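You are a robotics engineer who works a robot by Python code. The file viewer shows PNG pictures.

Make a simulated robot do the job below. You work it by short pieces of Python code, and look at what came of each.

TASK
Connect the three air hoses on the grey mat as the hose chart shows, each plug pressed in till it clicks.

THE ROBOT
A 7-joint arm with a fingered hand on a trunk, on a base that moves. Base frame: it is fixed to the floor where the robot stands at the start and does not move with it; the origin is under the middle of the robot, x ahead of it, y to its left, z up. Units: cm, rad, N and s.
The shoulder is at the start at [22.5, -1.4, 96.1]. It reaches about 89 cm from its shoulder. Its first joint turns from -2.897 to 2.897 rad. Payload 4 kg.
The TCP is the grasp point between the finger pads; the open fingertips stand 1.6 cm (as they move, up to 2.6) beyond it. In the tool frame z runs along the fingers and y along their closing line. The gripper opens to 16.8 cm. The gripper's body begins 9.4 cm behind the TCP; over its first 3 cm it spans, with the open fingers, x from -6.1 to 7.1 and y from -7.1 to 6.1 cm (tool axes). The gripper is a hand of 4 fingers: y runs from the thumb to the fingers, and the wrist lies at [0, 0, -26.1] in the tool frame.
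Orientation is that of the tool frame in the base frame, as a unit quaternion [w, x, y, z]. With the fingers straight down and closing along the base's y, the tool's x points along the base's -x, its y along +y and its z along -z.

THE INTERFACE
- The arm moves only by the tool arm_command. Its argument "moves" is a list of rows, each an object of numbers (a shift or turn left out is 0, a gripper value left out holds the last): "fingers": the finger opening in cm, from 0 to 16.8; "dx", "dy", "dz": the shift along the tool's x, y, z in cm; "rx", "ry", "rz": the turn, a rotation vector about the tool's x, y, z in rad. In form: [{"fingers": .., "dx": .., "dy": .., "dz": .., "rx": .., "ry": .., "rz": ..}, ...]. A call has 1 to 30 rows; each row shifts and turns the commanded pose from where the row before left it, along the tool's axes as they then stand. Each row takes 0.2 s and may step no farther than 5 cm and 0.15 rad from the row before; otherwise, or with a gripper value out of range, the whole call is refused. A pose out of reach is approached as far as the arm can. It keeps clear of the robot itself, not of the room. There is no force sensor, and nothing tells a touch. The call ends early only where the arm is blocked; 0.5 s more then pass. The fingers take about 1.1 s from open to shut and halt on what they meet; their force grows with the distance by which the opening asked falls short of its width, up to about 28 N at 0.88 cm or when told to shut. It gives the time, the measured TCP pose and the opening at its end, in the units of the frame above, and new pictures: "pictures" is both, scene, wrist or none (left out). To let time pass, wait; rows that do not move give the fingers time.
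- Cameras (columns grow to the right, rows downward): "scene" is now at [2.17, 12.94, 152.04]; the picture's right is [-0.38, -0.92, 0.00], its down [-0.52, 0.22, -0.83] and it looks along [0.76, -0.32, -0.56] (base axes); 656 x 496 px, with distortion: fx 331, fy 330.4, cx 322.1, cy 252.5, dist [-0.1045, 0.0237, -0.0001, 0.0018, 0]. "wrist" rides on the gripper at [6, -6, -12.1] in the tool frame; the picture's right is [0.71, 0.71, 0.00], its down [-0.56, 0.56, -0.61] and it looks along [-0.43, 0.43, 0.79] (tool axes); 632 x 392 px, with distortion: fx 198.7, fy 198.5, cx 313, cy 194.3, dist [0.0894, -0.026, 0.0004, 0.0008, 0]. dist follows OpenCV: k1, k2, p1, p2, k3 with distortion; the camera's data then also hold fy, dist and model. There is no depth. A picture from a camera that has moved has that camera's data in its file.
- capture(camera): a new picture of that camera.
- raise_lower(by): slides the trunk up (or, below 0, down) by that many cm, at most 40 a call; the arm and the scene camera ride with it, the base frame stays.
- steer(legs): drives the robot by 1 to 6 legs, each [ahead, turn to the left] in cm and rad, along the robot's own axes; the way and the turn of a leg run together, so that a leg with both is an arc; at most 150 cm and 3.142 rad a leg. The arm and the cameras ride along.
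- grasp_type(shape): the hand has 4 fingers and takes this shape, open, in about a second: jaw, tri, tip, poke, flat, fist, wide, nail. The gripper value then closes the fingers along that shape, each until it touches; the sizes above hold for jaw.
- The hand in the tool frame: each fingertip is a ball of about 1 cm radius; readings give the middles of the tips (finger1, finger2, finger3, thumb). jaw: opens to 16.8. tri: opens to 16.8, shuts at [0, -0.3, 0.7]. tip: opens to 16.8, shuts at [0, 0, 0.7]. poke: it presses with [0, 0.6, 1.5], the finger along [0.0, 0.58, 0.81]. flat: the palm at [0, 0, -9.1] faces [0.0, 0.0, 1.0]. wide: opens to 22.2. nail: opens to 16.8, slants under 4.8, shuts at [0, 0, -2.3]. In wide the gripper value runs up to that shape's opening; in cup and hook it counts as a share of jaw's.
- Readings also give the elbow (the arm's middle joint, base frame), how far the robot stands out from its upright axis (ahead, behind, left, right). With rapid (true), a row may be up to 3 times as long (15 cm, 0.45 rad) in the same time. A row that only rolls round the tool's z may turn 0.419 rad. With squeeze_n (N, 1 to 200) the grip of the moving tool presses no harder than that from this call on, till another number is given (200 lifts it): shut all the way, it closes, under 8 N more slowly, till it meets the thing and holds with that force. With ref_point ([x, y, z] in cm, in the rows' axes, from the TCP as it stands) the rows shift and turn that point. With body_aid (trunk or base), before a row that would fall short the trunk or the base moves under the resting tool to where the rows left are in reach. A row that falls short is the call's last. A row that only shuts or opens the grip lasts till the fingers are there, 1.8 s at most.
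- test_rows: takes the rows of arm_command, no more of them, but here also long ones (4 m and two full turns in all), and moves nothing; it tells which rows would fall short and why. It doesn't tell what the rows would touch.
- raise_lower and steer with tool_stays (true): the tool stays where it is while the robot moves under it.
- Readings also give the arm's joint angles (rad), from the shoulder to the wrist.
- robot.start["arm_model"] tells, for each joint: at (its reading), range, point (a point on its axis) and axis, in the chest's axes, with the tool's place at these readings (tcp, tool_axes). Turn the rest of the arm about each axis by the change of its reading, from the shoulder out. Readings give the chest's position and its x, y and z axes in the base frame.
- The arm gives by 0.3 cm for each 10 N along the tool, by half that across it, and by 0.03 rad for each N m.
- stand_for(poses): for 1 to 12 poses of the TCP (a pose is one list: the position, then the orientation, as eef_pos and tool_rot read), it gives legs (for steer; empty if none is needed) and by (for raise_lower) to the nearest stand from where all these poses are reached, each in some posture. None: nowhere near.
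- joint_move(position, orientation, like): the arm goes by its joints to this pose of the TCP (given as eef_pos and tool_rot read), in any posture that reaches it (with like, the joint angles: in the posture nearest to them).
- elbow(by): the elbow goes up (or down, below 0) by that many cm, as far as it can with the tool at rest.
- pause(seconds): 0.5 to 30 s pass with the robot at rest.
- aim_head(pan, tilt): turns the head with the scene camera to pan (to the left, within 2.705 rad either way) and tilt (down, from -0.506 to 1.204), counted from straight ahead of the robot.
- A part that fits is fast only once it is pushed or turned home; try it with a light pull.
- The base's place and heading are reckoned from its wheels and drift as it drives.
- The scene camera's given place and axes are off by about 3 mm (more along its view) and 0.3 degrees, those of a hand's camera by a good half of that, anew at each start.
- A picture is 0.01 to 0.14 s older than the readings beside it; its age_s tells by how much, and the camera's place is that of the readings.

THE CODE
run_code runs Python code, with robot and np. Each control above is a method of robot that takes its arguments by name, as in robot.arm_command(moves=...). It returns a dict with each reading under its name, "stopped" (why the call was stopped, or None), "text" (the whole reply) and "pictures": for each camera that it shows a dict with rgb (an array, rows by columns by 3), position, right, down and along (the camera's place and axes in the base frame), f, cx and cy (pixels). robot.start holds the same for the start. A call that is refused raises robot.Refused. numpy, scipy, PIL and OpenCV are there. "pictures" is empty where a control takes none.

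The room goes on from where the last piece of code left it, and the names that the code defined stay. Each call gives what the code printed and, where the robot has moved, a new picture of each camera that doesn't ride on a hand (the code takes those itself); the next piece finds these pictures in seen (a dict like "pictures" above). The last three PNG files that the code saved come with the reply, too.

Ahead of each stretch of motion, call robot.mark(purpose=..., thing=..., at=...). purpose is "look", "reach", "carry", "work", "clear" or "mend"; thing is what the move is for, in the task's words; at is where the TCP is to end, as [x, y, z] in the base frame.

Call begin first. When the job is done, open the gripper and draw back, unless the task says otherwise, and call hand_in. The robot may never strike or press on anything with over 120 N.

Request:
begin()

```text
The code runs in /workdir/runs/start0.
time_s: 0.0
eef_pos: [32.49, 21.13, 118.03]
tool_rot: [-0.001, -0.001, 1.0, 0.0]
gripper_width: 16.81
shape: jaw
fingertips: [[9.33, -0.02, 0.6], [-0.06, 9.28, 0.72], [-9.33, -0.04, 0.75], [0.1, -9.26, 0.58]]
joint angles: [0.086, -1.241, -0.173, 1.381, 0.0, 1.934, -0.417]
elbow: [21.84, -2.56, 130.4]
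trunk travel left (down, up): [-52.5, 6.5]
robot x, y, heading: [0.16, -0.27, -0.002]
stands out: [42.9, 25.5, 31.5, 26.7]
chest position: [0.06, 0.02, 104.21]
chest axes: [[1.0, 0.0, 0.0], [0.0, 1.0, -0.0001], [0.0, 0.0001, 1.0]]
head pan, tilt: [-0.391, 0.6]
at 0 s; pictures: scene
```

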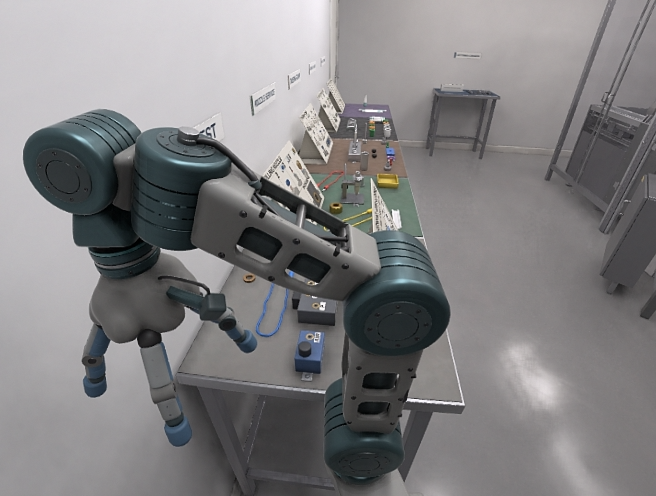

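```python
import json
from PIL import Image
def show(d):
    for k,v in d.items():
        if k in('pictures',): 
            for c,p in v.items(): print(c,{a:b for a,b in p.items() if a!='rgb'})
        else: print(k,':',v)
show(robot.start)
r=robot.capture(camera='wrist')
show(r)
Image.fromarray(r['pictures']['wrist']['rgb']).resize((1264,784),Image.LANCZOS).save('w.png')
r=robot.capture(camera='scene')
Image.fromarray(r['pictures']['scene']['rgb']).resize((1312,992),Image.LANCZOS).save('s.png')
```

```text
stopped : None
text : time_s: 0.0
eef_pos: [32.49, 21.13, 118.03]
tool_rot: [-0.001, -0.001, 1.0, 0.0]
gripper_width: 16.81
shape: jaw
fingertips: [[9.33, -0.02, 0.6], [-0.06, 9.28, 0.72], [-9.33, -0.04, 0.75], [0.1, -9.26, 0.58]]
joint angles: [0.086, -1.241, -0.173, 1.381, 0.0, 1.934, -0.417]
elbow: [21.84, -2.56, 130.4]
trunk travel left (down, up): [-52.5, 6.5]
robot x, y, heading: [0.16, -0.27, -0.002]
stands out: [42.9, 25.5, 31.5, 26.7]
chest position: [0.06, 0.02, 104.21]
chest axes: [[1.0, 0.0, 0.0], [0.0, 1.0, -0.0001], [0.0, 0.0001, 1.0]]
head pan, tilt: [-0.391, 0.6]
time_s : 0.0
eef_pos : [32.49, 21.13, 118.03]
tool_rot : [-0.001, -0.001, 1.0, 0.0]
gripper_width : 16.81
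shape : jaw
fingertips : [[9.33, -0.02, 0.6], [-0.06, 9.28, 0.72], [-9.33, -0.04, 0.75], [0.1, -9.26, 0.58]]
joint angles : [0.086, -1.241, -0.173, 1.381, 0.0, 1.934, -0.417]
elbow : [21.84, -2.56, 130.4]
trunk travel left (down, up) : [-52.5, 6.5]
robot x, y, heading : [0.16, -0.27, -0.002]
stands out : [42.9, 25.5, 31.5, 26.7]
chest position : [0.06, 0.02, 104.21]
chest axes : [[1.0, 0.0, 0.0], [0.0, 1.0, -0.0001], [0.0, 0.0001, 1.0]]
head pan, tilt : [-0.391, 0.6]
scene {'position': array([  2.17,  12.94, 152.04]), 'right': array([-3.817e-01, -9.243e-01,  1.000e-04]), 'down': array([-0.5217,  0.2154, -0.8255]), 'along': array([ 0.763 , -0.3152, -0.5644]), 'f': 331.0, 'cx': 322.1, 'cy': 252.5, 'fy': 330.4, 'dist': array([-1.045e-01,  2.370e-02, -1.000e-04,  1.800e-03,  0.000e+00]), 'model': 'radial', 'age_s': 0.035}
wrist {'position': array([ 26.29,  14.96, 130.04]), 'right': array([-0.7071,  0.7071,  0.0008]), 'down': array([0.5578, 0.5572, 0.6152]), 'along': array([ 0.4345,  0.4354, -0.7884]), 'f': 198.7, 'cx': 313.0, 'cy': 194.3, 'fy': 198.5, 'dist': array([ 0.0894, -0.026 ,  0.0004,  0.0008,  0.    ]), 'model': 'radial', 'age_s': 0.031}
arm_model : {'at': [0.08587, -1.24041, -0.17279, 1.37986, 0.0, 1.93452, -0.41626], 'range': [[-2.86234, 2.86234], [-2.35619, 2.35619], [-1.46608, 2.05949], [0.03491, 2.56563], [-1.46608, 1.46608], [-2.00713, 2.00713], [-3.00197, 3.00197]], 'point': [[6.0, -0.01, -15.97], [22.54, -1.43, -7.97], [22.54, -1.43, 0.01], [22.15, -2.32, 26.46], [29.62, 14.59, 37.35], [32.45, 20.99, 40.01], [32.45, 20.99, 33.01]], 'axis': [[0.0, 0.0001, -1.0], [0.0, 0.0001, -1.0], [-0.9146, 0.4043, 0.0], [-0.9146, 0.4043, 0.0], [0.1438, 0.3254, -0.9346], [-0.9146, 0.4043, 0.0], [0.0, 0.0001, -1.0]], 'slides': [False, False, False, False, False, False, False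], 'tcp': [32.45, 21.0, 13.93], 'tool_axes': [[-1.0, -0.0001, 0.0], [-0.0001, 1.0, 0.0001], [0.0, 0.0001, -1.0]]}
stopped : None
text : taken
taken : 
wrist {'position': array([ 26.29,  14.96, 130.04]), 'right': array([-0.7071,  0.7071,  0.0008]), 'down': array([0.5578, 0.5572, 0.6152]), 'along': array([ 0.4345,  0.4354, -0.7884]), 'f': 198.7, 'cx': 313.0, 'cy': 194.3, 'fy': 198.5, 'dist': array([ 0.0894, -0.026 ,  0.0004,  0.0008,  0.    ]), 'model': 'radial', 'age_s': 0.031}
at 0 s; pictures: w.png, s.png
```

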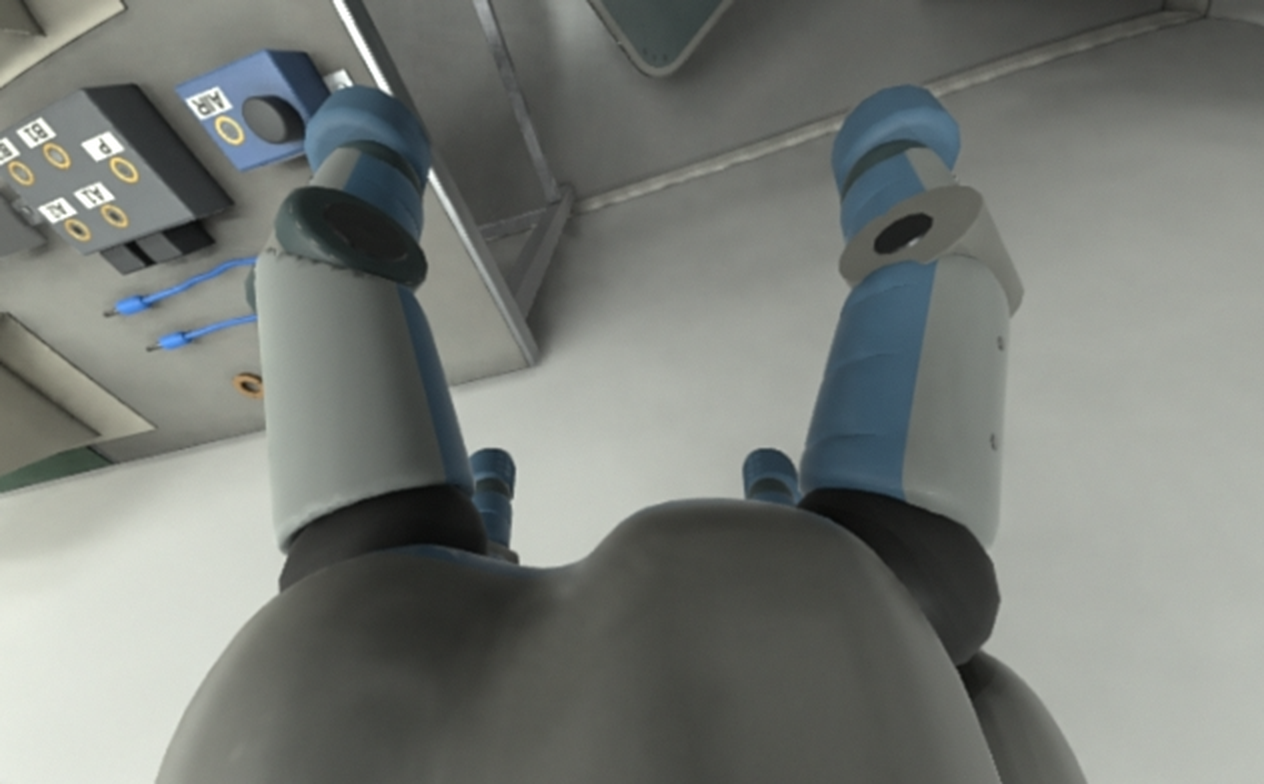

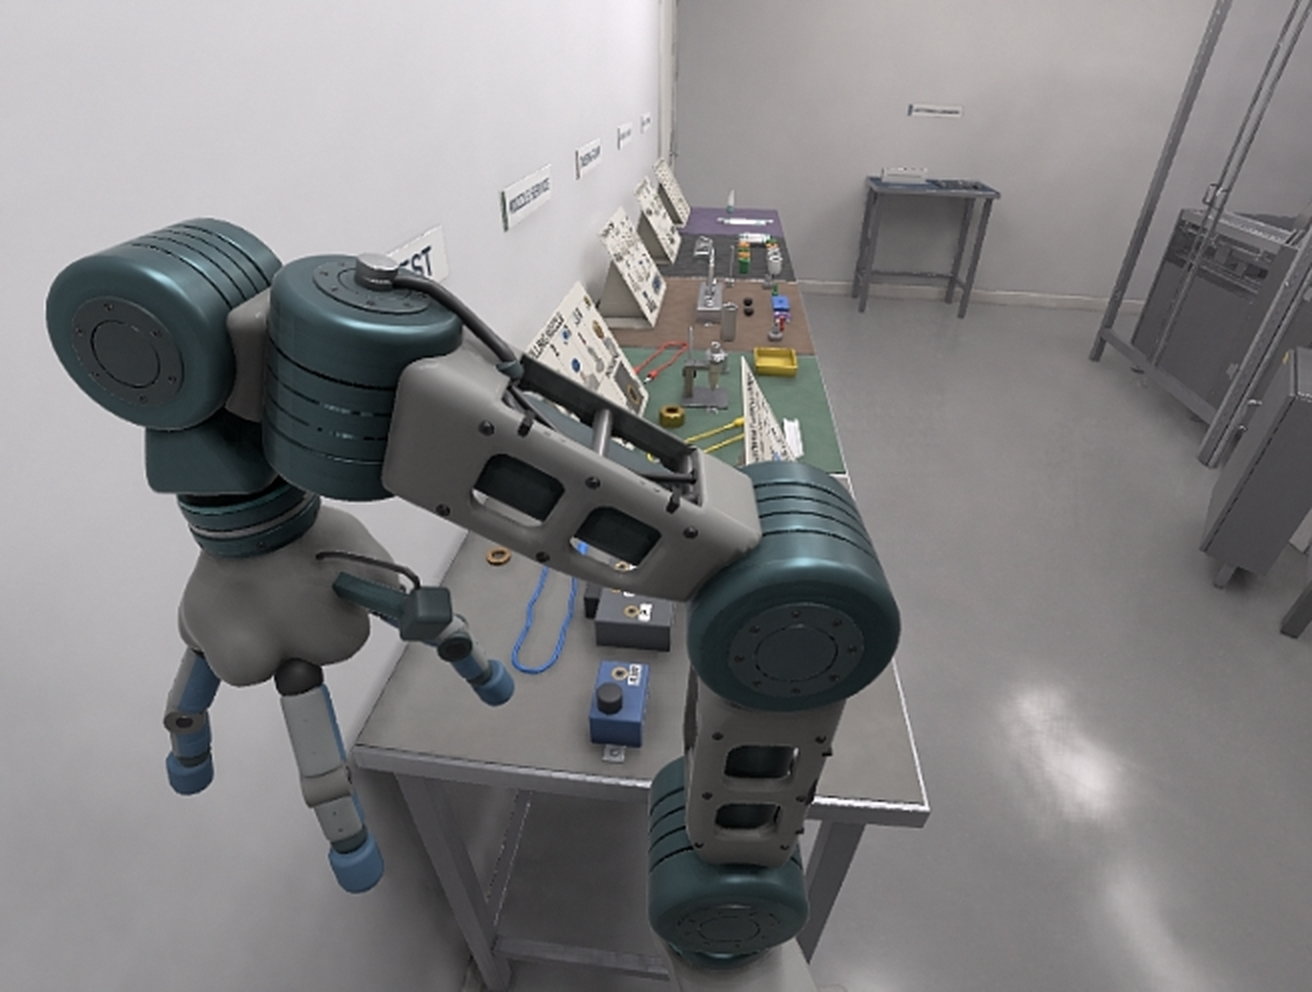

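```python
import cv2
from scipy.spatial.transform import Rotation as Rot
def K(p): return np.array([[p['f'],0,p['cx']],[0,p['fy'],p['cy']],[0,0,1]])
def Rm(p): return np.stack([p['right'],p['down'],p['along']],1)
def ray(p,u,v):
    n=cv2.undistortPointsIter(np.array([[[u,v]]],float),K(p),np.array(p['dist']),None,None,(3,100,1e-9))[0,0]
    d=Rm(p)@np.array([n[0],n[1],1]); return np.array(p['position'],float),d/np.linalg.norm(d)
def onz(p,u,v,z):
    o,d=ray(p,u,v); return o+d*(z-o[2])/d[2]
def proj(p,X):
    X=np.atleast_2d(np.array(X,float)); c=(X-p['position'])@Rm(p)
    return cv2.projectPoints(c,np.zeros(3),np.zeros(3),K(p),np.array(p['dist']))[0][:,0]
def tri(*obs):
    A=np.zeros((3,3));b=np.zeros(3);rs=[]
    for p,u,v in obs:
        o,d=ray(p,u,v);M=np.eye(3)-np.outer(d,d);A+=M;b+=M@o;rs.append((o,M))
    X=np.linalg.solve(A,b); return X,[round(float(np.linalg.norm(M@(X-o))),2) for o,M in rs]
def crop(p,x0,y0,x1,y1,s,name,grid=True):
    from PIL import ImageDraw
    im=Image.fromarray(p['rgb'][y0:y1,x0:x1]).resize(((x1-x0)*s,(y1-y0)*s),Image.BICUBIC)
    if grid:
        d=ImageDraw.Draw(im); st=10 if s>=6 else 20 if s>=3 else 50
        for x in range((x0//st+1)*st,x1,st):
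            X=(x-x0+.5)*s; d.line([X,0,X,8],fill=(255,0,0)); d.text((X+2,8),str(x),fill=(255,0,0))
        for y in range((y0//st+1)*st,y1,st):
            Y=(y-y0+.5)*s; d.line([0,Y,8,Y],fill=(255,0,0)); d.text((10,Y-5),str(y),fill=(255,0,0))
    im.save(name); return im
np.set_printoptions(precision=2,suppress=True)
S0=robot.start['pictures']['scene'];W0=robot.start['pictures']['wrist']
print('air',tri((S0,310,336.5),(W0,114.3,64.8)))
print('P',tri((S0,316,305.5),(W0,61.5,84.5)))
print('ring',tri((S0,249,277.5),(W0,125,193)))
print('corner',tri((S0,177,373.5),(W0,268,180)))
crop(S0,200,140,440,400,5,'a.png');crop(W0,0,0,280,260,4,'b.png')
```

```text
air (array([51.99, -4.37, 91.26]), [0.55, 0.55])
P (array([ 62.39, -10.17,  90.11]), [0.54, 0.54])
ring (array([94.68,  2.1 , 79.7 ]), [0.45, 0.45])
corner (array([48.53, 24.56, 96.79]), [0.18, 0.18])
at 0 s; pictures: a.png, b.png
```

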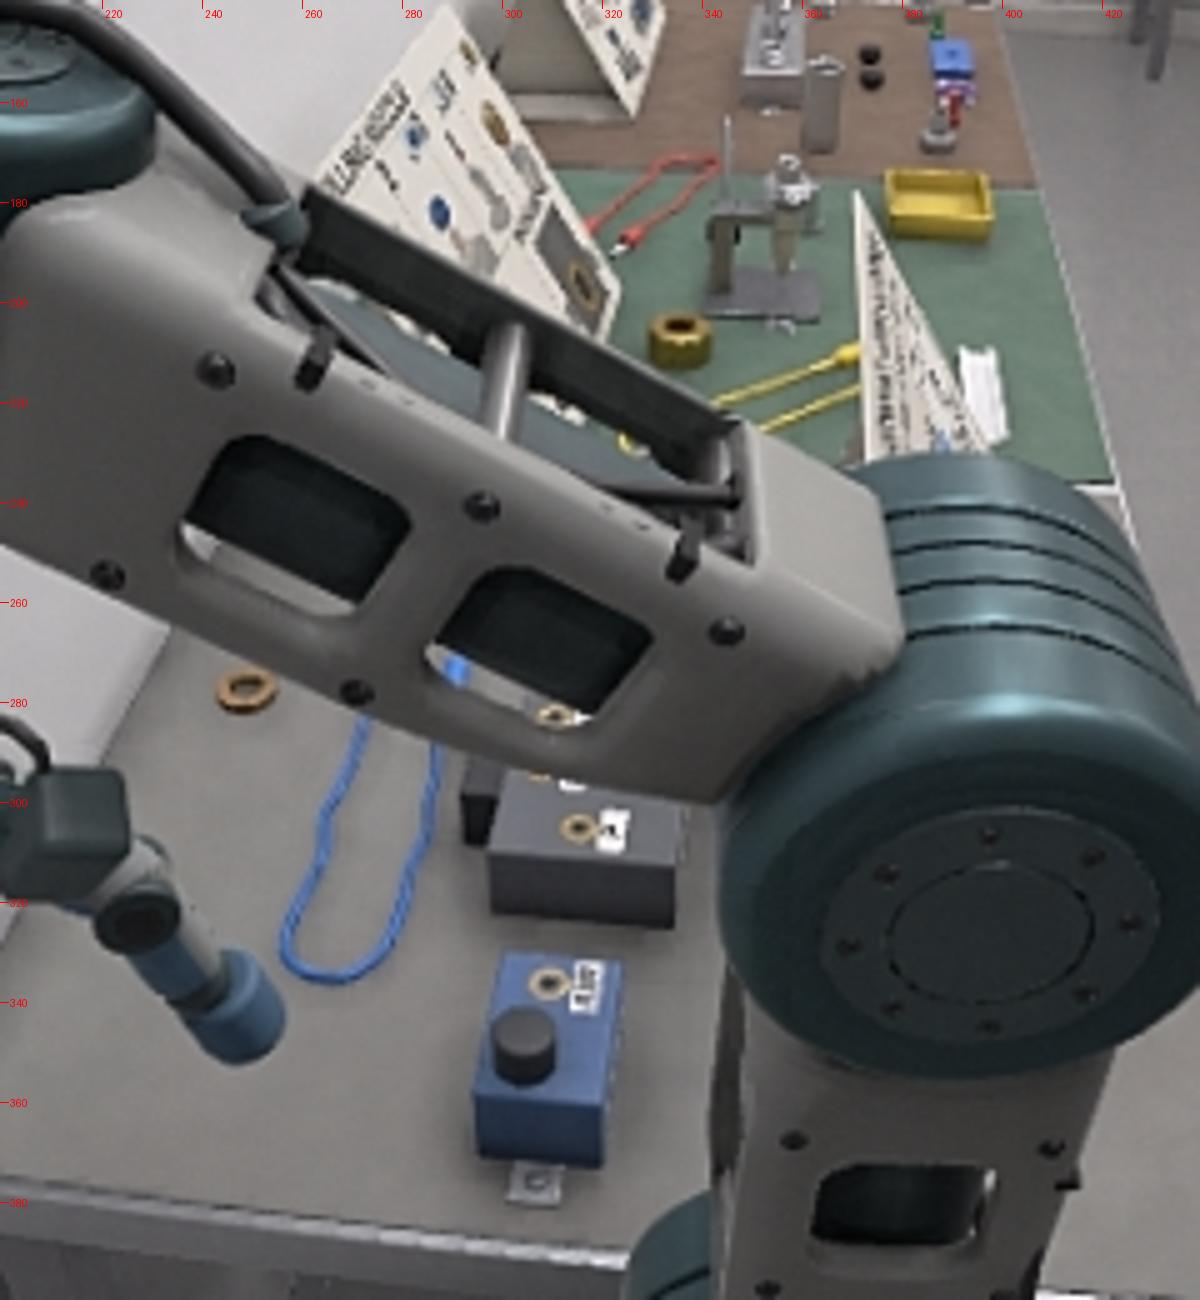

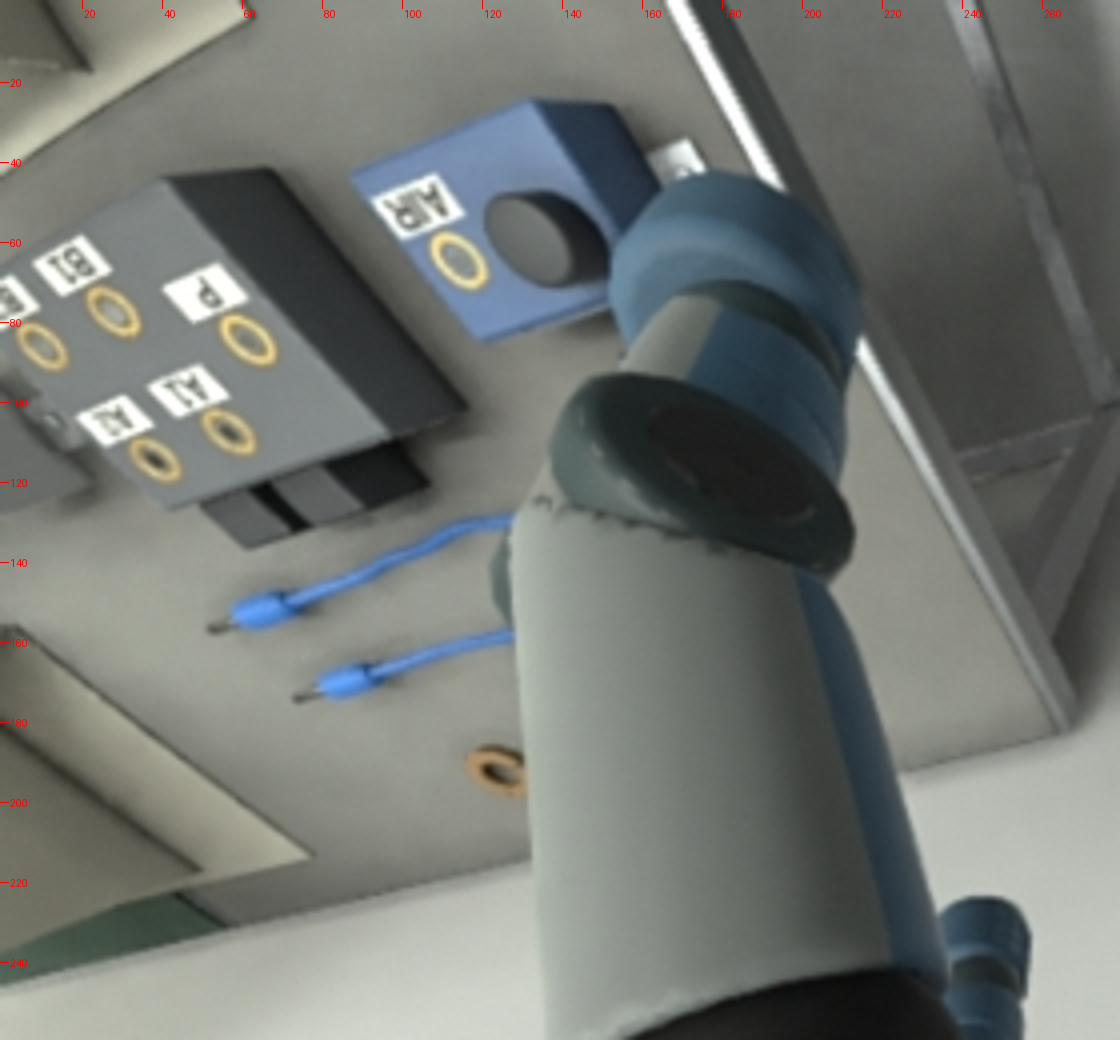

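```python
for z in (80,85,90):
    print('z',z)
    for n,(u,v) in dict(nl=(177,373.5),nr=(464,403),greyfar_r=(423,237),greenfar_r=(407,177),far_r=(389,105),farl=(345,104),air=(310,336),chart_top=(371,178),y=(370,210),red=(325,187)).items():
        print('  ',n,onz(S0,u,v,z))
    print('  wrist corner',onz(W0,267,181,z),'ring',onz(W0,124,192,z),onz(S0,249,277.5,z),'chartfoot',onz(W0,78,213,z),onz(W0,3,156,z),onz(W0,62,4,z),onz(W0,0,43,z))
print('leg foot',onz(W0,285,100,0), 'baseboard',onz(W0,300,100,0),onz(W0,590,10,0))
crop(S0,300,60,460,260,6,'a.png')
```

```text
z 80
   nl [62.78 28.31 80.  ]
   nr [ 28.26 -34.15  80.  ]
   greyfar_r [ 94.1  -70.64  80.  ]
   greenfar_r [ 153.47 -103.64   80.  ]
   far_r [ 357.99 -220.24   80.  ]
   farl [ 381.31 -173.21   80.  ]
   air [62.1 -8.1 80. ]
   chart_top [159.79 -82.9   80.  ]
   y [124.1  -62.14  80.  ]
   red [157.65 -52.99  80.  ]
  wrist corner [60.08 29.15 80.  ] ring [93.34  1.8  80.  ] [94.98  2.23 80.  ] chartfoot [112.46  -5.37  80.  ] [102.17 -23.83  80.  ] [ 55.03 -18.7   80.  ] [ 70.53 -27.14  80.  ]
z 85
   nl [58.57 27.24 85.  ]
   nr [ 26.45 -30.88  85.  ]
   greyfar_r [ 87.72 -64.84  85.  ]
   greenfar_r [142.97 -95.55  85.  ]
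   far_r [ 333.3  -204.05   85.  ]
   farl [ 355.   -160.29   85.  ]
   air [57.94 -6.64 85.  ]
   chart_top [148.85 -76.25  85.  ]
   y [115.64 -56.93  85.  ]
   red [146.86 -48.41  85.  ]
  wrist corner [56.71 27.73 85.  ] ring [86.64  3.11 85.  ] [88.54  2.98 85.  ] chartfoot [103.85  -3.33  85.  ] [ 94.59 -19.96  85.  ] [ 52.16 -15.34  85.  ] [ 66.11 -22.93  85.  ]
z 90
   nl [54.37 26.18 90.  ]
   nr [ 24.64 -27.61  90.  ]
   greyfar_r [ 81.34 -59.04  90.  ]
   greenfar_r [132.47 -87.45  90.  ]
   far_r [ 308.6  -187.87   90.  ]
   farl [ 328.68 -147.37   90.  ]
   air [53.78 -5.18 90.  ]
   chart_top [137.91 -69.6   90.  ]
   y [107.18 -51.72  90.  ]
   red [136.07 -43.84  90.  ]
  wrist corner [53.33 26.31 90.  ] ring [79.94  4.43 90.  ] [82.1   3.72 90.  ] chartfoot [95.24 -1.3  90.  ] [ 87.   -16.08  90.  ] [ 49.29 -11.97  90.  ] [ 61.69 -18.73  90.  ]
leg foot [59.22 24.36  0.  ] baseboard [52.86 30.65  0.  ] [-69.77 100.74   0.  ]
at 0 s; pictures: a.png
```

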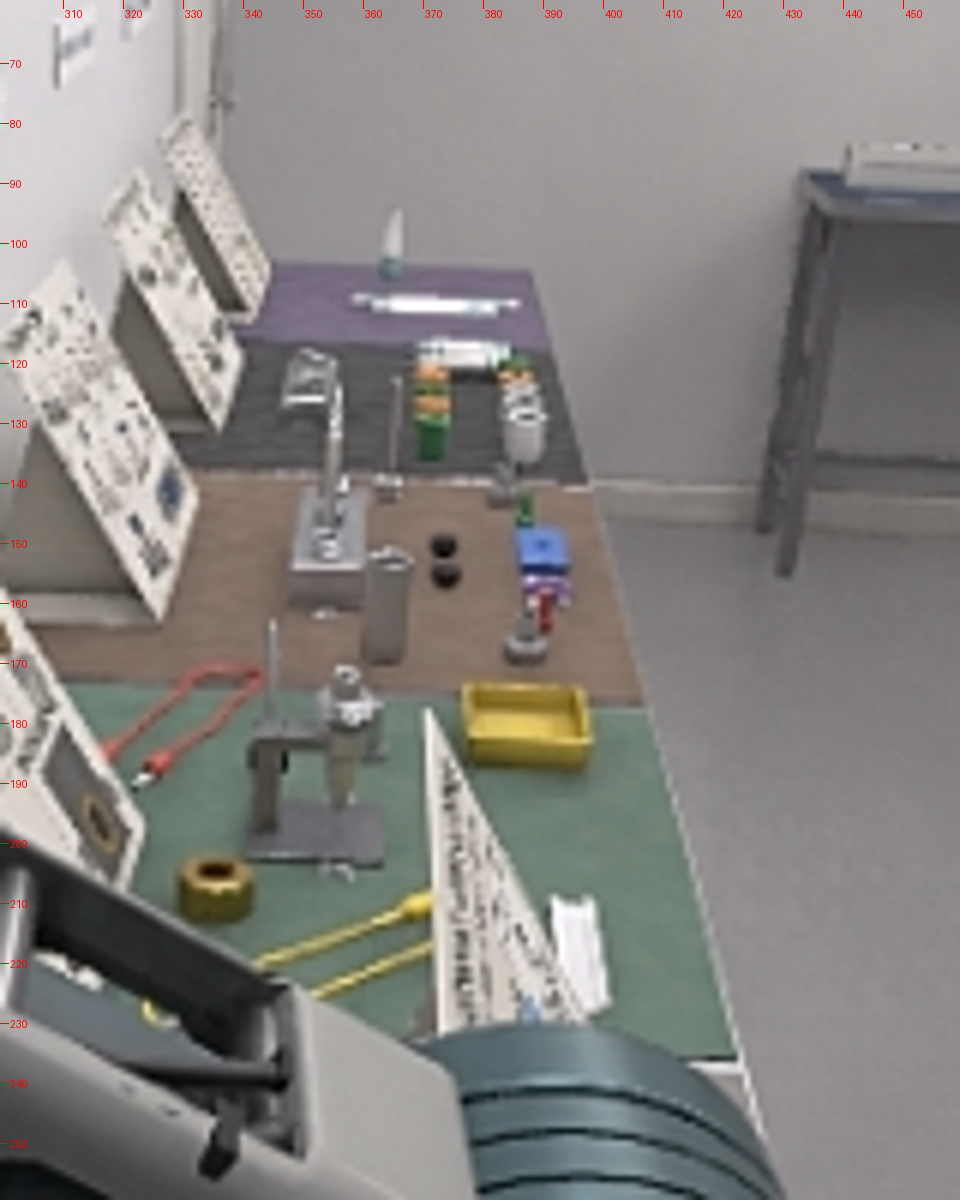

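```python
robot.mark(purpose='look',thing='the aisle in front of the bench',at=[32.5,21.1,118])
r=robot.aim_head(pan=-1.6,tilt=0.8)
S1=r['pictures']['scene'];print({a:b for a,b in S1.items() if a!='rgb'})
for z in (15,25,35): print('base corner',onz(W0,328,38,z),onz(W0,295,0,z),onz(W0,366,0,z))
```

```text
{'position': array([ -6.22,   8.25, 150.36]), 'right': array([-1.  ,  0.03,  0.  ]), 'down': array([ 0.02,  0.72, -0.7 ]), 'along': array([-0.02, -0.7 , -0.72]), 'f': 331.0, 'cx': 322.1, 'cy': 252.5, 'fy': 330.4, 'dist': array([-0.1 ,  0.02, -0.  ,  0.  ,  0.  ]), 'model': 'radial', 'age_s': 0.051}
base corner [22.81 20.95 15.  ] [24.5   2.95 15.  ] [ 4.38 23.27 15.  ]
base corner [23.12 20.43 25.  ] [24.65  3.99 25.  ] [ 6.28 22.55 25.  ]
base corner [23.42 19.91 35.  ] [24.81  5.04 35.  ] [ 8.19 21.83 35.  ]
at 2 s; pictures: scene
```

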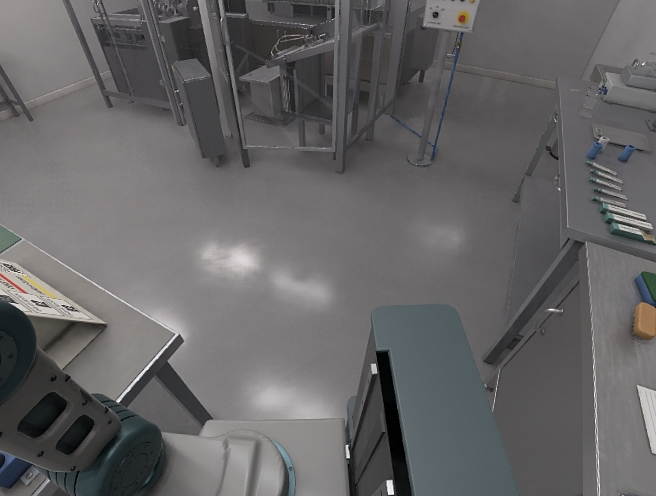

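```python
A=-0.515
U=np.array([np.cos(A),np.sin(A),0]);V=np.array([-np.sin(A),np.cos(A),0])
def uv(X): X=np.array(X);return np.array([X@U,X@V,X[2]])
X,e=tri((S0,464,403),(S1,181,337));print('near right corner',X,e,uv(X))
X,e=tri((S0,423,237),(S1,21,238));print('grey/green',X,e,uv(X))
for n,(u,v,z) in dict(b1=(586,243,85),b2=(596,490,85),b3=(567,229,85),b4=(557,78,85),leg=(487,360,0),leg2=(517,200,0),m1=(247,166,0),m2=(340,171,0),m3=(218,166,0),m4=(418,165,0),m5=(105,108,0),chart=(105,324,85)).items():
    X=onz(S1,u,v,z);print(n,X,uv(X))
crop(S1,0,220,200,400,6,'a.png')
```

```text
near right corner [ 28.29 -34.32  78.43] [0.81, 0.81] [ 41.53 -15.94  78.43]
grey/green [ 90.37 -67.2   82.79] [0.14, 0.14] [111.75 -13.97  82.79]
b1 [-87.76 -57.23  85.  ] [-48.19 -93.03  85.  ]
b2 [-53.4    3.08  85.  ] [-47.99 -23.62  85.  ]
b3 [-85.07 -63.61  85.  ] [-42.7  -97.26  85.  ]
b4 [-169.23 -214.2    85.  ] [ -41.78 -269.77   85.  ]
leg [-89.67 -61.65   0.  ] [-47.67 -97.82   0.  ]
leg2 [-164.53 -191.58    0.  ] [ -48.83 -247.77    0.  ]
m1 [  51.87 -245.14    0.  ] [ 165.88 -187.79    0.  ]
m2 [ -28.11 -233.96    0.  ] [  90.77 -217.46    0.  ]
m3 [  77.68 -246.62    0.  ] [ 189.08 -176.37    0.  ]
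m4 [ -96.97 -242.81    0.  ] [  35.2  -259.08    0.  ]
m5 [ 253.76 -398.07    0.  ] [ 416.91 -221.45    0.  ]
chart [ 44.34 -33.13  85.  ] [54.91 -6.99 85.  ]
at 2 s; pictures: a.png
```

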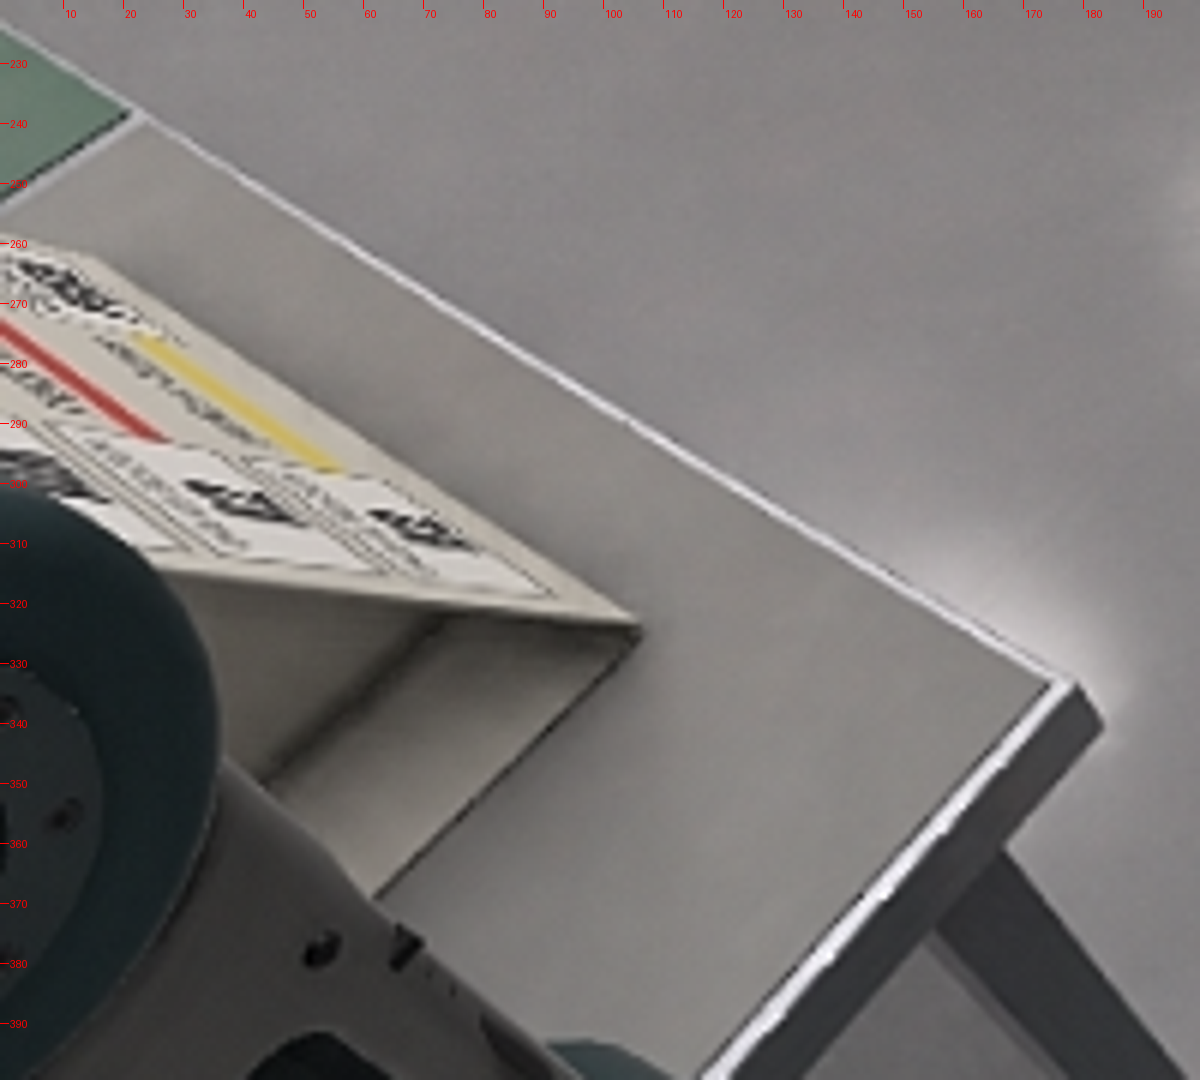

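```python
robot.mark(purpose='look',thing='hose chart and ports',at=[3,-38,118])
r=robot.steer(legs=[[0,-2.084]])
print(r['text'])
r=robot.aim_head(pan=1.57,tilt=0.8)
S2=r['pictures']['scene'];print({a:b for a,b in S2.items() if a!='rgb'})
crop(S2,180,80,480,380,4,'a.png')
```

```text
time_s: 7.0
eef_pos: [-0.12, -38.69, 118.01]
tool_rot: [-0.001, 0.879, 0.477, 0.0]
gripper_width: 16.81
shape: jaw
fingertips: [[9.33, -0.02, 0.6], [-0.06, 9.28, 0.72], [-9.33, -0.04, 0.75], [0.1, -9.26, 0.58]]
joint angles: [0.087, -1.241, -0.175, 1.382, 0.002, 1.932, -0.419]
elbow: [-14.19, -17.37, 130.65]
trunk travel left (down, up): [-52.5, 6.5]
robot x, y, heading: [-0.09, 0.16, -2.148]
stands out: [43.0, 25.5, 31.4, 26.7]
chest position: [0.06, 0.01, 104.21]
chest axes: [[-0.5452, -0.8383, -0.0001], [0.8383, -0.5452, 0.0], [-0.0001, 0.0, 1.0]]
head pan, tilt: [-1.599, 0.798]
{'position': array([ 23.72,  -8.26, 150.36]), 'right': array([-0.55, -0.84,  0.  ]), 'down': array([-0.6 ,  0.39, -0.7 ]), 'along': array([ 0.59, -0.38, -0.72]), 'f': 331.0, 'cx': 322.1, 'cy': 252.5, 'fy': 330.4, 'dist': array([-0.1 ,  0.02, -0.  ,  0.  ,  0.  ]), 'model': 'radial', 'age_s': 0.042}
at 10 s; pictures: scene, a.png
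```

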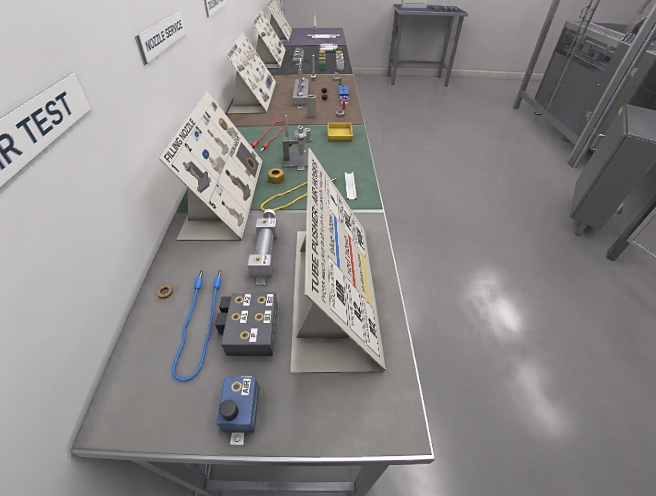

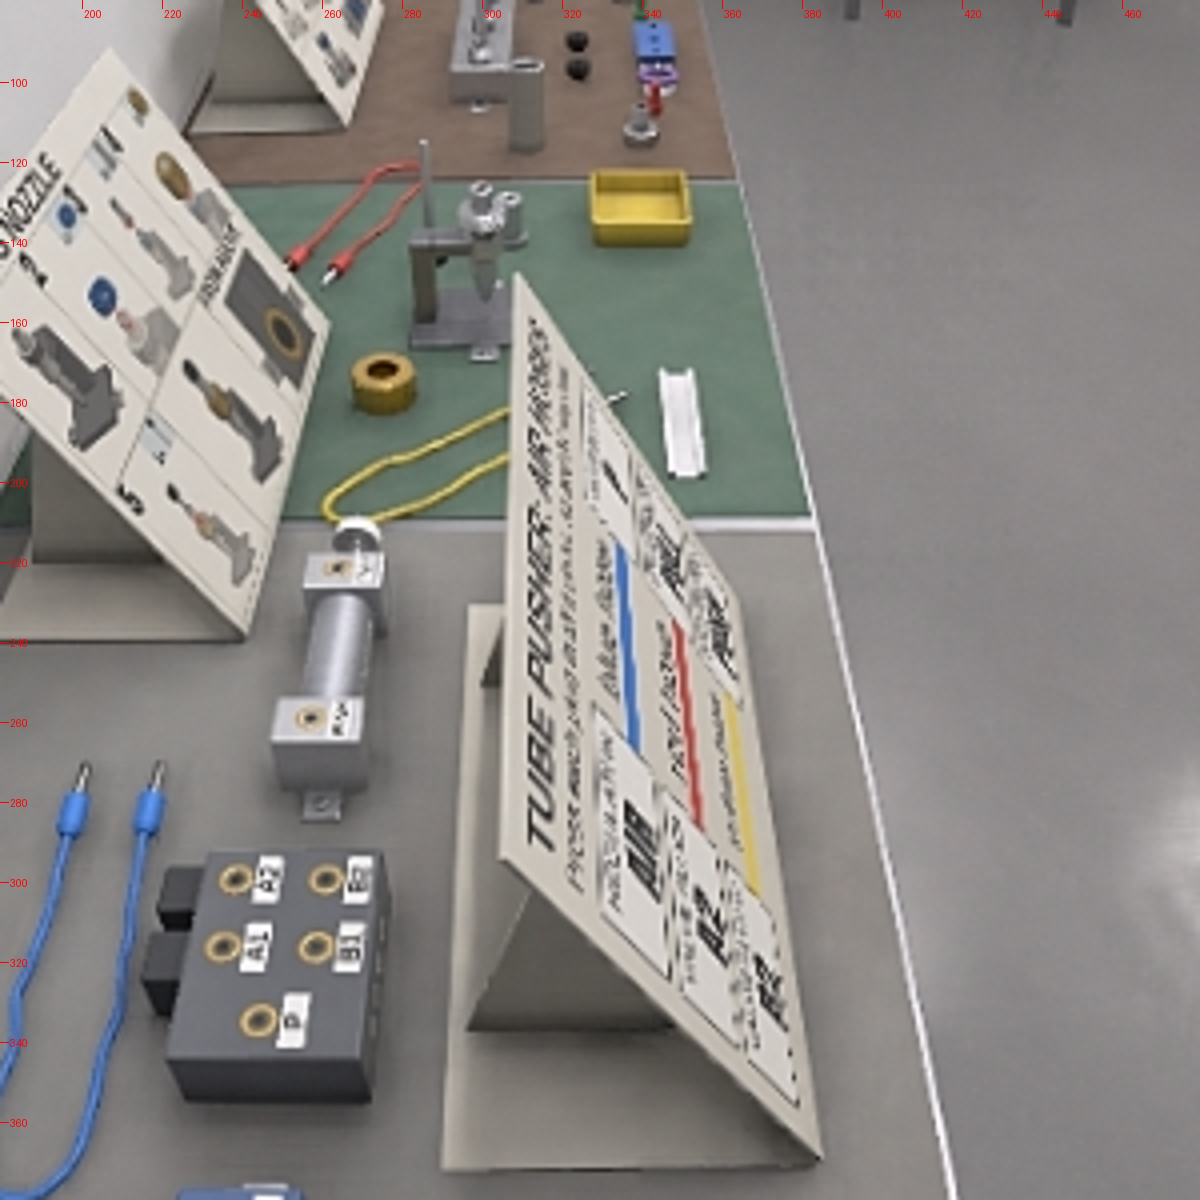

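```python
im=S2['rgb']
src=np.float32([[304,294],[308.5,147],[365,232],[385,369]])
dst=np.float32([[0,0],[1200,0],[1200,800],[0,800]])
H=cv2.getPerspectiveTransform(src,dst)
Image.fromarray(cv2.warpPerspective(im,H,(1200,800),flags=cv2.INTER_CUBIC)).save('a.png')
crop(S2,150,240,300,460,6,'b.png')
print('vp',[np.arctan2(*(onz(S2,*b,83)-onz(S2,*a,83))[[1,0]]) for a,b in [((434,457),(352,27)),((434,457),(383,211))]])
print('vp0',[np.arctan2(*(onz(S0,*b,83)-onz(S0,*a,83))[[1,0]]) for a,b in [((464,403),(389,105)),((464,403),(423,237))]])
```

```text
vp [np.float64(-0.6011123434778667), np.float64(-0.5684982042798039)]
vp0 [np.float64(-0.5138026129139084), np.float64(-0.5061023879430194)]
at 10 s; pictures: a.png, b.png
```

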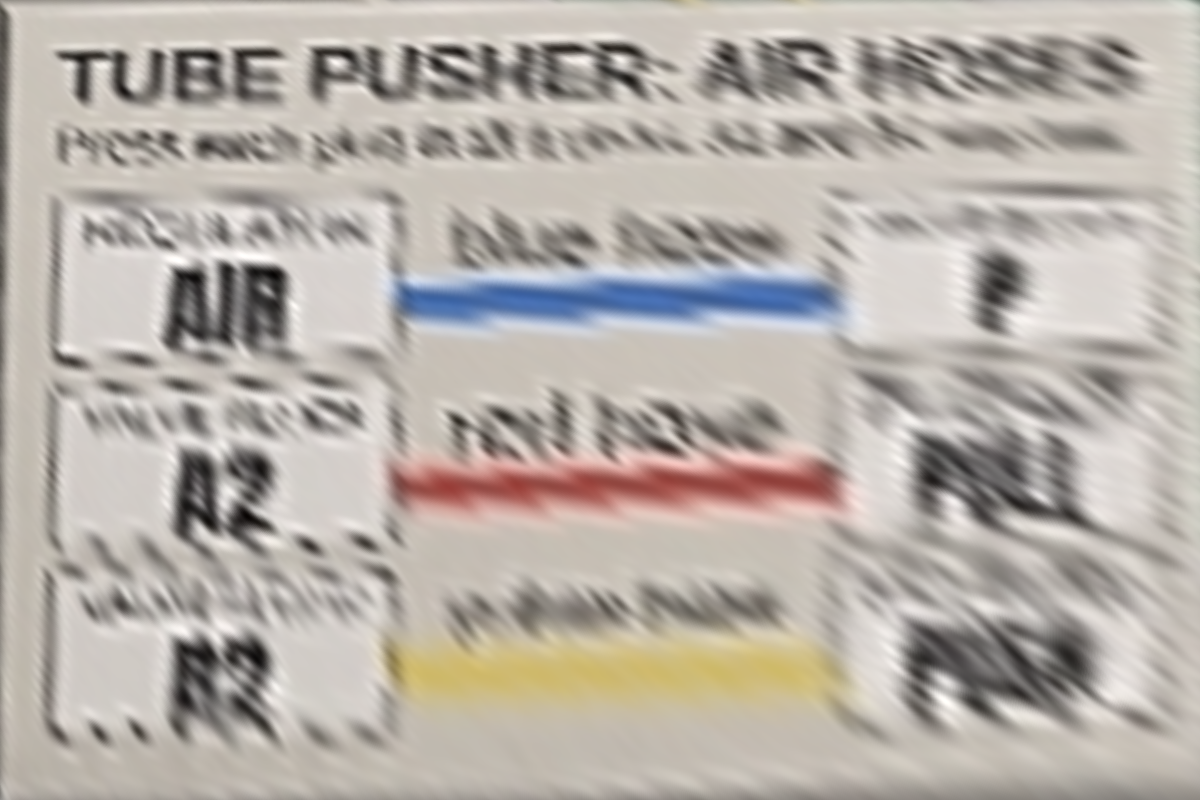

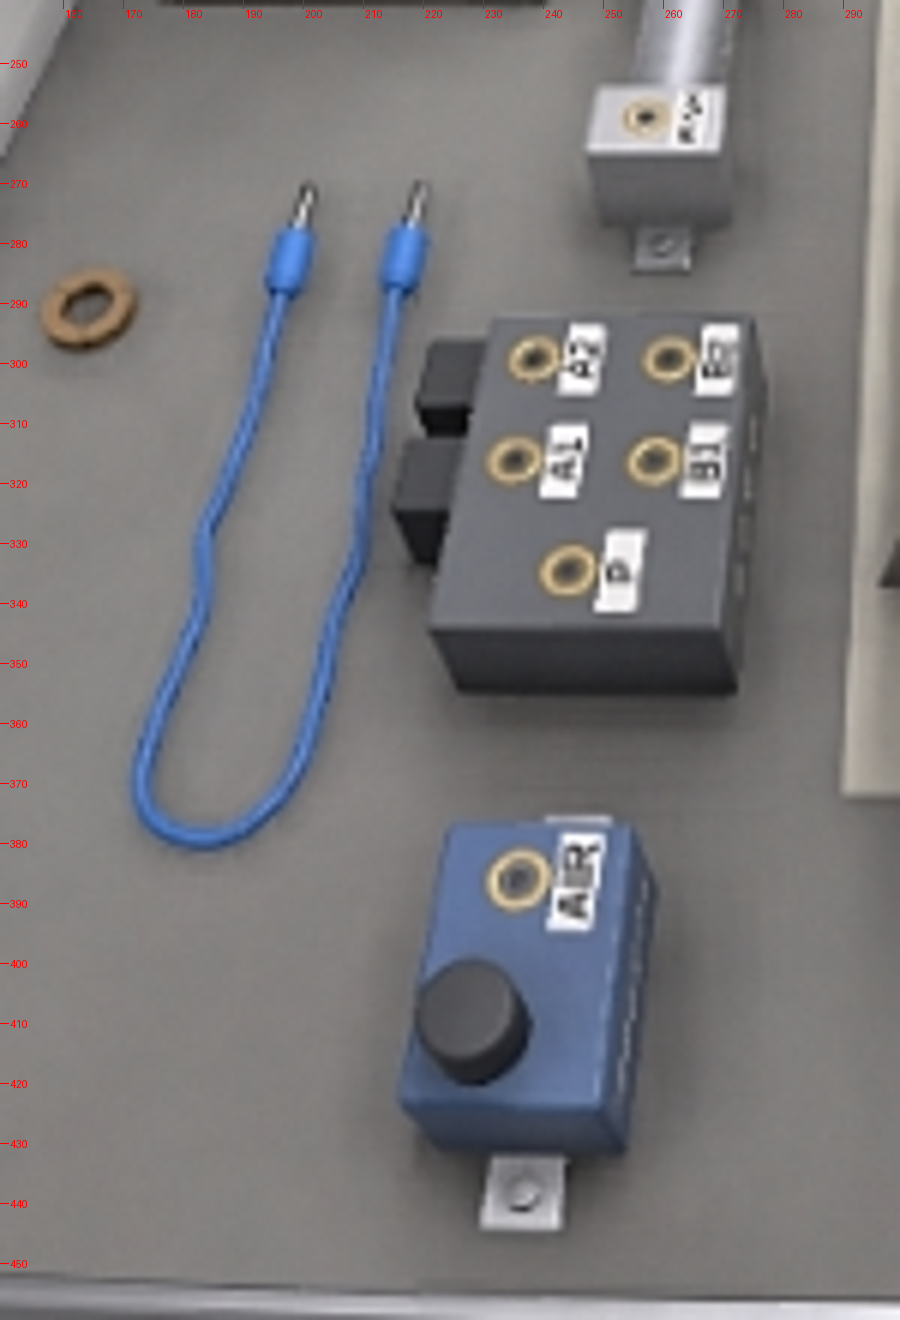

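```python
from scipy.optimize import least_squares
def Rz(a): return np.array([[np.cos(a),-np.sin(a),0],[np.sin(a),np.cos(a),0],[0,0,1]])
def xf(p,t):
    q=dict(p);R=Rz(t[2]);q['position']=R@p['position']+[t[0],t[1],0]
    for k in('right','down','along'):q[k]=R@p[k]
    return q
crop(S0,230,260,350,390,8,'a.png');crop(S2,40,400,460,480,3,'b.png')
obs={
'AIR':dict(S0=(309.3,336.2),W0=(114.2,64.8),S2=(235.9,386)),
'P':dict(S0=(315.2,305.1),W0=(61.3,84.2),S2=(244.1,334.5)),
'A1':dict(W0=(56.6,107.4),S2=(235.1,316.2)),
'A2':dict(W0=(38.2,114.2),S2=(238.3,299.2)),
'B1':dict(W0=(27.6,77.2),S2=(258.4,316.2)),
'B2':dict(W0=(9.9,86.2),S2=(260.9,299.2)),
'ring':dict(S0=(248.6,277.3),W0=(124.5,192),S2=(164.2,290.4)),
'knob':dict(S0=(304.2,347.2),W0=(131.5,59),S2=(227,408.5)),
'bolt':dict(S0=(306.5,376),S2=(236.4,438)),
'vb_tl':dict(S0=(297.3,310),W0=(97,108.5),S2=(221,344.3)),
'vb_tr':dict(S0=(335.2,312.3),W0=(40,44),S2=(269.7,344.2)),
'vb_bl':dict(S0=(297.8,321.8),W0=(116.7,101.8),S2=(225.8,355)),
'vb_br':dict(S0=(334.6,325),W0=(67,41.3),S2=(272.3,355)),
'tip1':dict(W0=(51.3,157),S2=(219.6,270)),
'tip2':dict(W0=(72.3,174.2),S2=(201.2,270)),
'body1':dict(W0=(64.8,151.7),S2=(216.7,282.3)),
'body2':dict(W0=(85.3,169.3),S2=(197.6,282.8)),
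'chart_tf':dict(S0=(370.7,177.3),S2=(308.5,147)),
'chart_bn':dict(S1=(106.5,324.5),S2=(385,369)),
'chart_back':dict(W0=(62.5,4),S2=(290,372)),
'nchart_top':dict(S0=(290.7,140.7),S2=(206.5,91)),
'nchart_bf':dict(S0=(323.6,198),S2=(262,160)),
'nchart_back':dict(W0=(78,213),S2=(177,239)),
'nchart_bn':dict(W0=(3.5,155.5),S2=(241,239)),
'rod':dict(S0=(345,163),S2=(285.4,114.5)),
'nut':dict(S0=(335.5,204.6),S2=(275.2,171.7)),
'redtip':dict(S0=(322,191),S2=(260.2,150.3)),
'gg':dict(S0=(423,237),S1=(22,238.5),S2=(383,211)),
'corner':dict(S1=(177,332.5),S0=(464,403),S2=(433.5,456)),
}
names=list(obs)
def cams(t): return dict(S0=S0,S1=S1,W0=W0,S2=xf(S2,t))
def res(x):
    c=cams(x[:3]);out=[]
    for i,n in enumerate(names):
        for k,px in obs[n].items(): out+=list(proj(c[k],x[3+3*i:6+3*i])[0]-px)
    return np.array(out+[x[0]/1.,x[1]/1.])
t0=[0,0,0.063];c=cams(t0)
x0=np.concatenate([t0]+[tri(*[(c[k],*px) for k,px in obs[n].items()])[0] for n in names])
s=least_squares(res,x0,loss='soft_l1')
print(s.x[:3]*[1,1,100],np.abs(s.fun).max(),s.fun.std())
A=-0.51;U=np.array([np.cos(A),np.sin(A),0]);V=np.array([-np.sin(A),np.cos(A),0])
for i,n in enumerate(names): print(n,uv(s.x[3+3*i:6+3*i]))
T2=s.x[:3]
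```

```text
[-0.82  0.08  6.47] 4.664930607693975 1.0591375867274007
AIR [47.68 21.61 90.34]
P [58.52 21.63 90.36]
A1 [62.99 24.24 90.26]
A2 [67.5  24.26 90.22]
B1 [63.05 19.17 90.21]
B2 [67.62 19.2  90.15]
ring [73.21 45.03 85.98]
knob [42.73 21.91 92.67]
bolt [39.11 20.69 88.39]
vb_tl [56.42 26.18 90.15]
vb_tr [56.66 16.23 89.97]
vb_bl [56.34 26.18 85.6 ]
vb_br [56.6  16.22 85.27]
tip1 [79.79 32.1  86.2 ]
tip2 [79.76 36.99 86.2 ]
body1 [75.6  31.91 86.23]
body2 [75.17 36.65 86.53]
chart_tf [ 91.77   8.69 114.49]
chart_bn [52.67 -7.08 86.8 ]
chart_back [52.82 12.17 85.17]
nchart_top [126.83  40.74 115.25]
nchart_bf [133.82  27.98  87.13]
nchart_back [93.36 48.27 84.53]
nchart_bn [93.19 28.9  84.48]
rod [142.99  19.06 100.77]
nut [118.98  21.19  91.27]
redtip [140.28  29.48  87.69]
gg [103.3  -13.16  87.09]
corner [ 36.31 -13.4   87.36]
at 10 s; pictures: a.png, b.png
```

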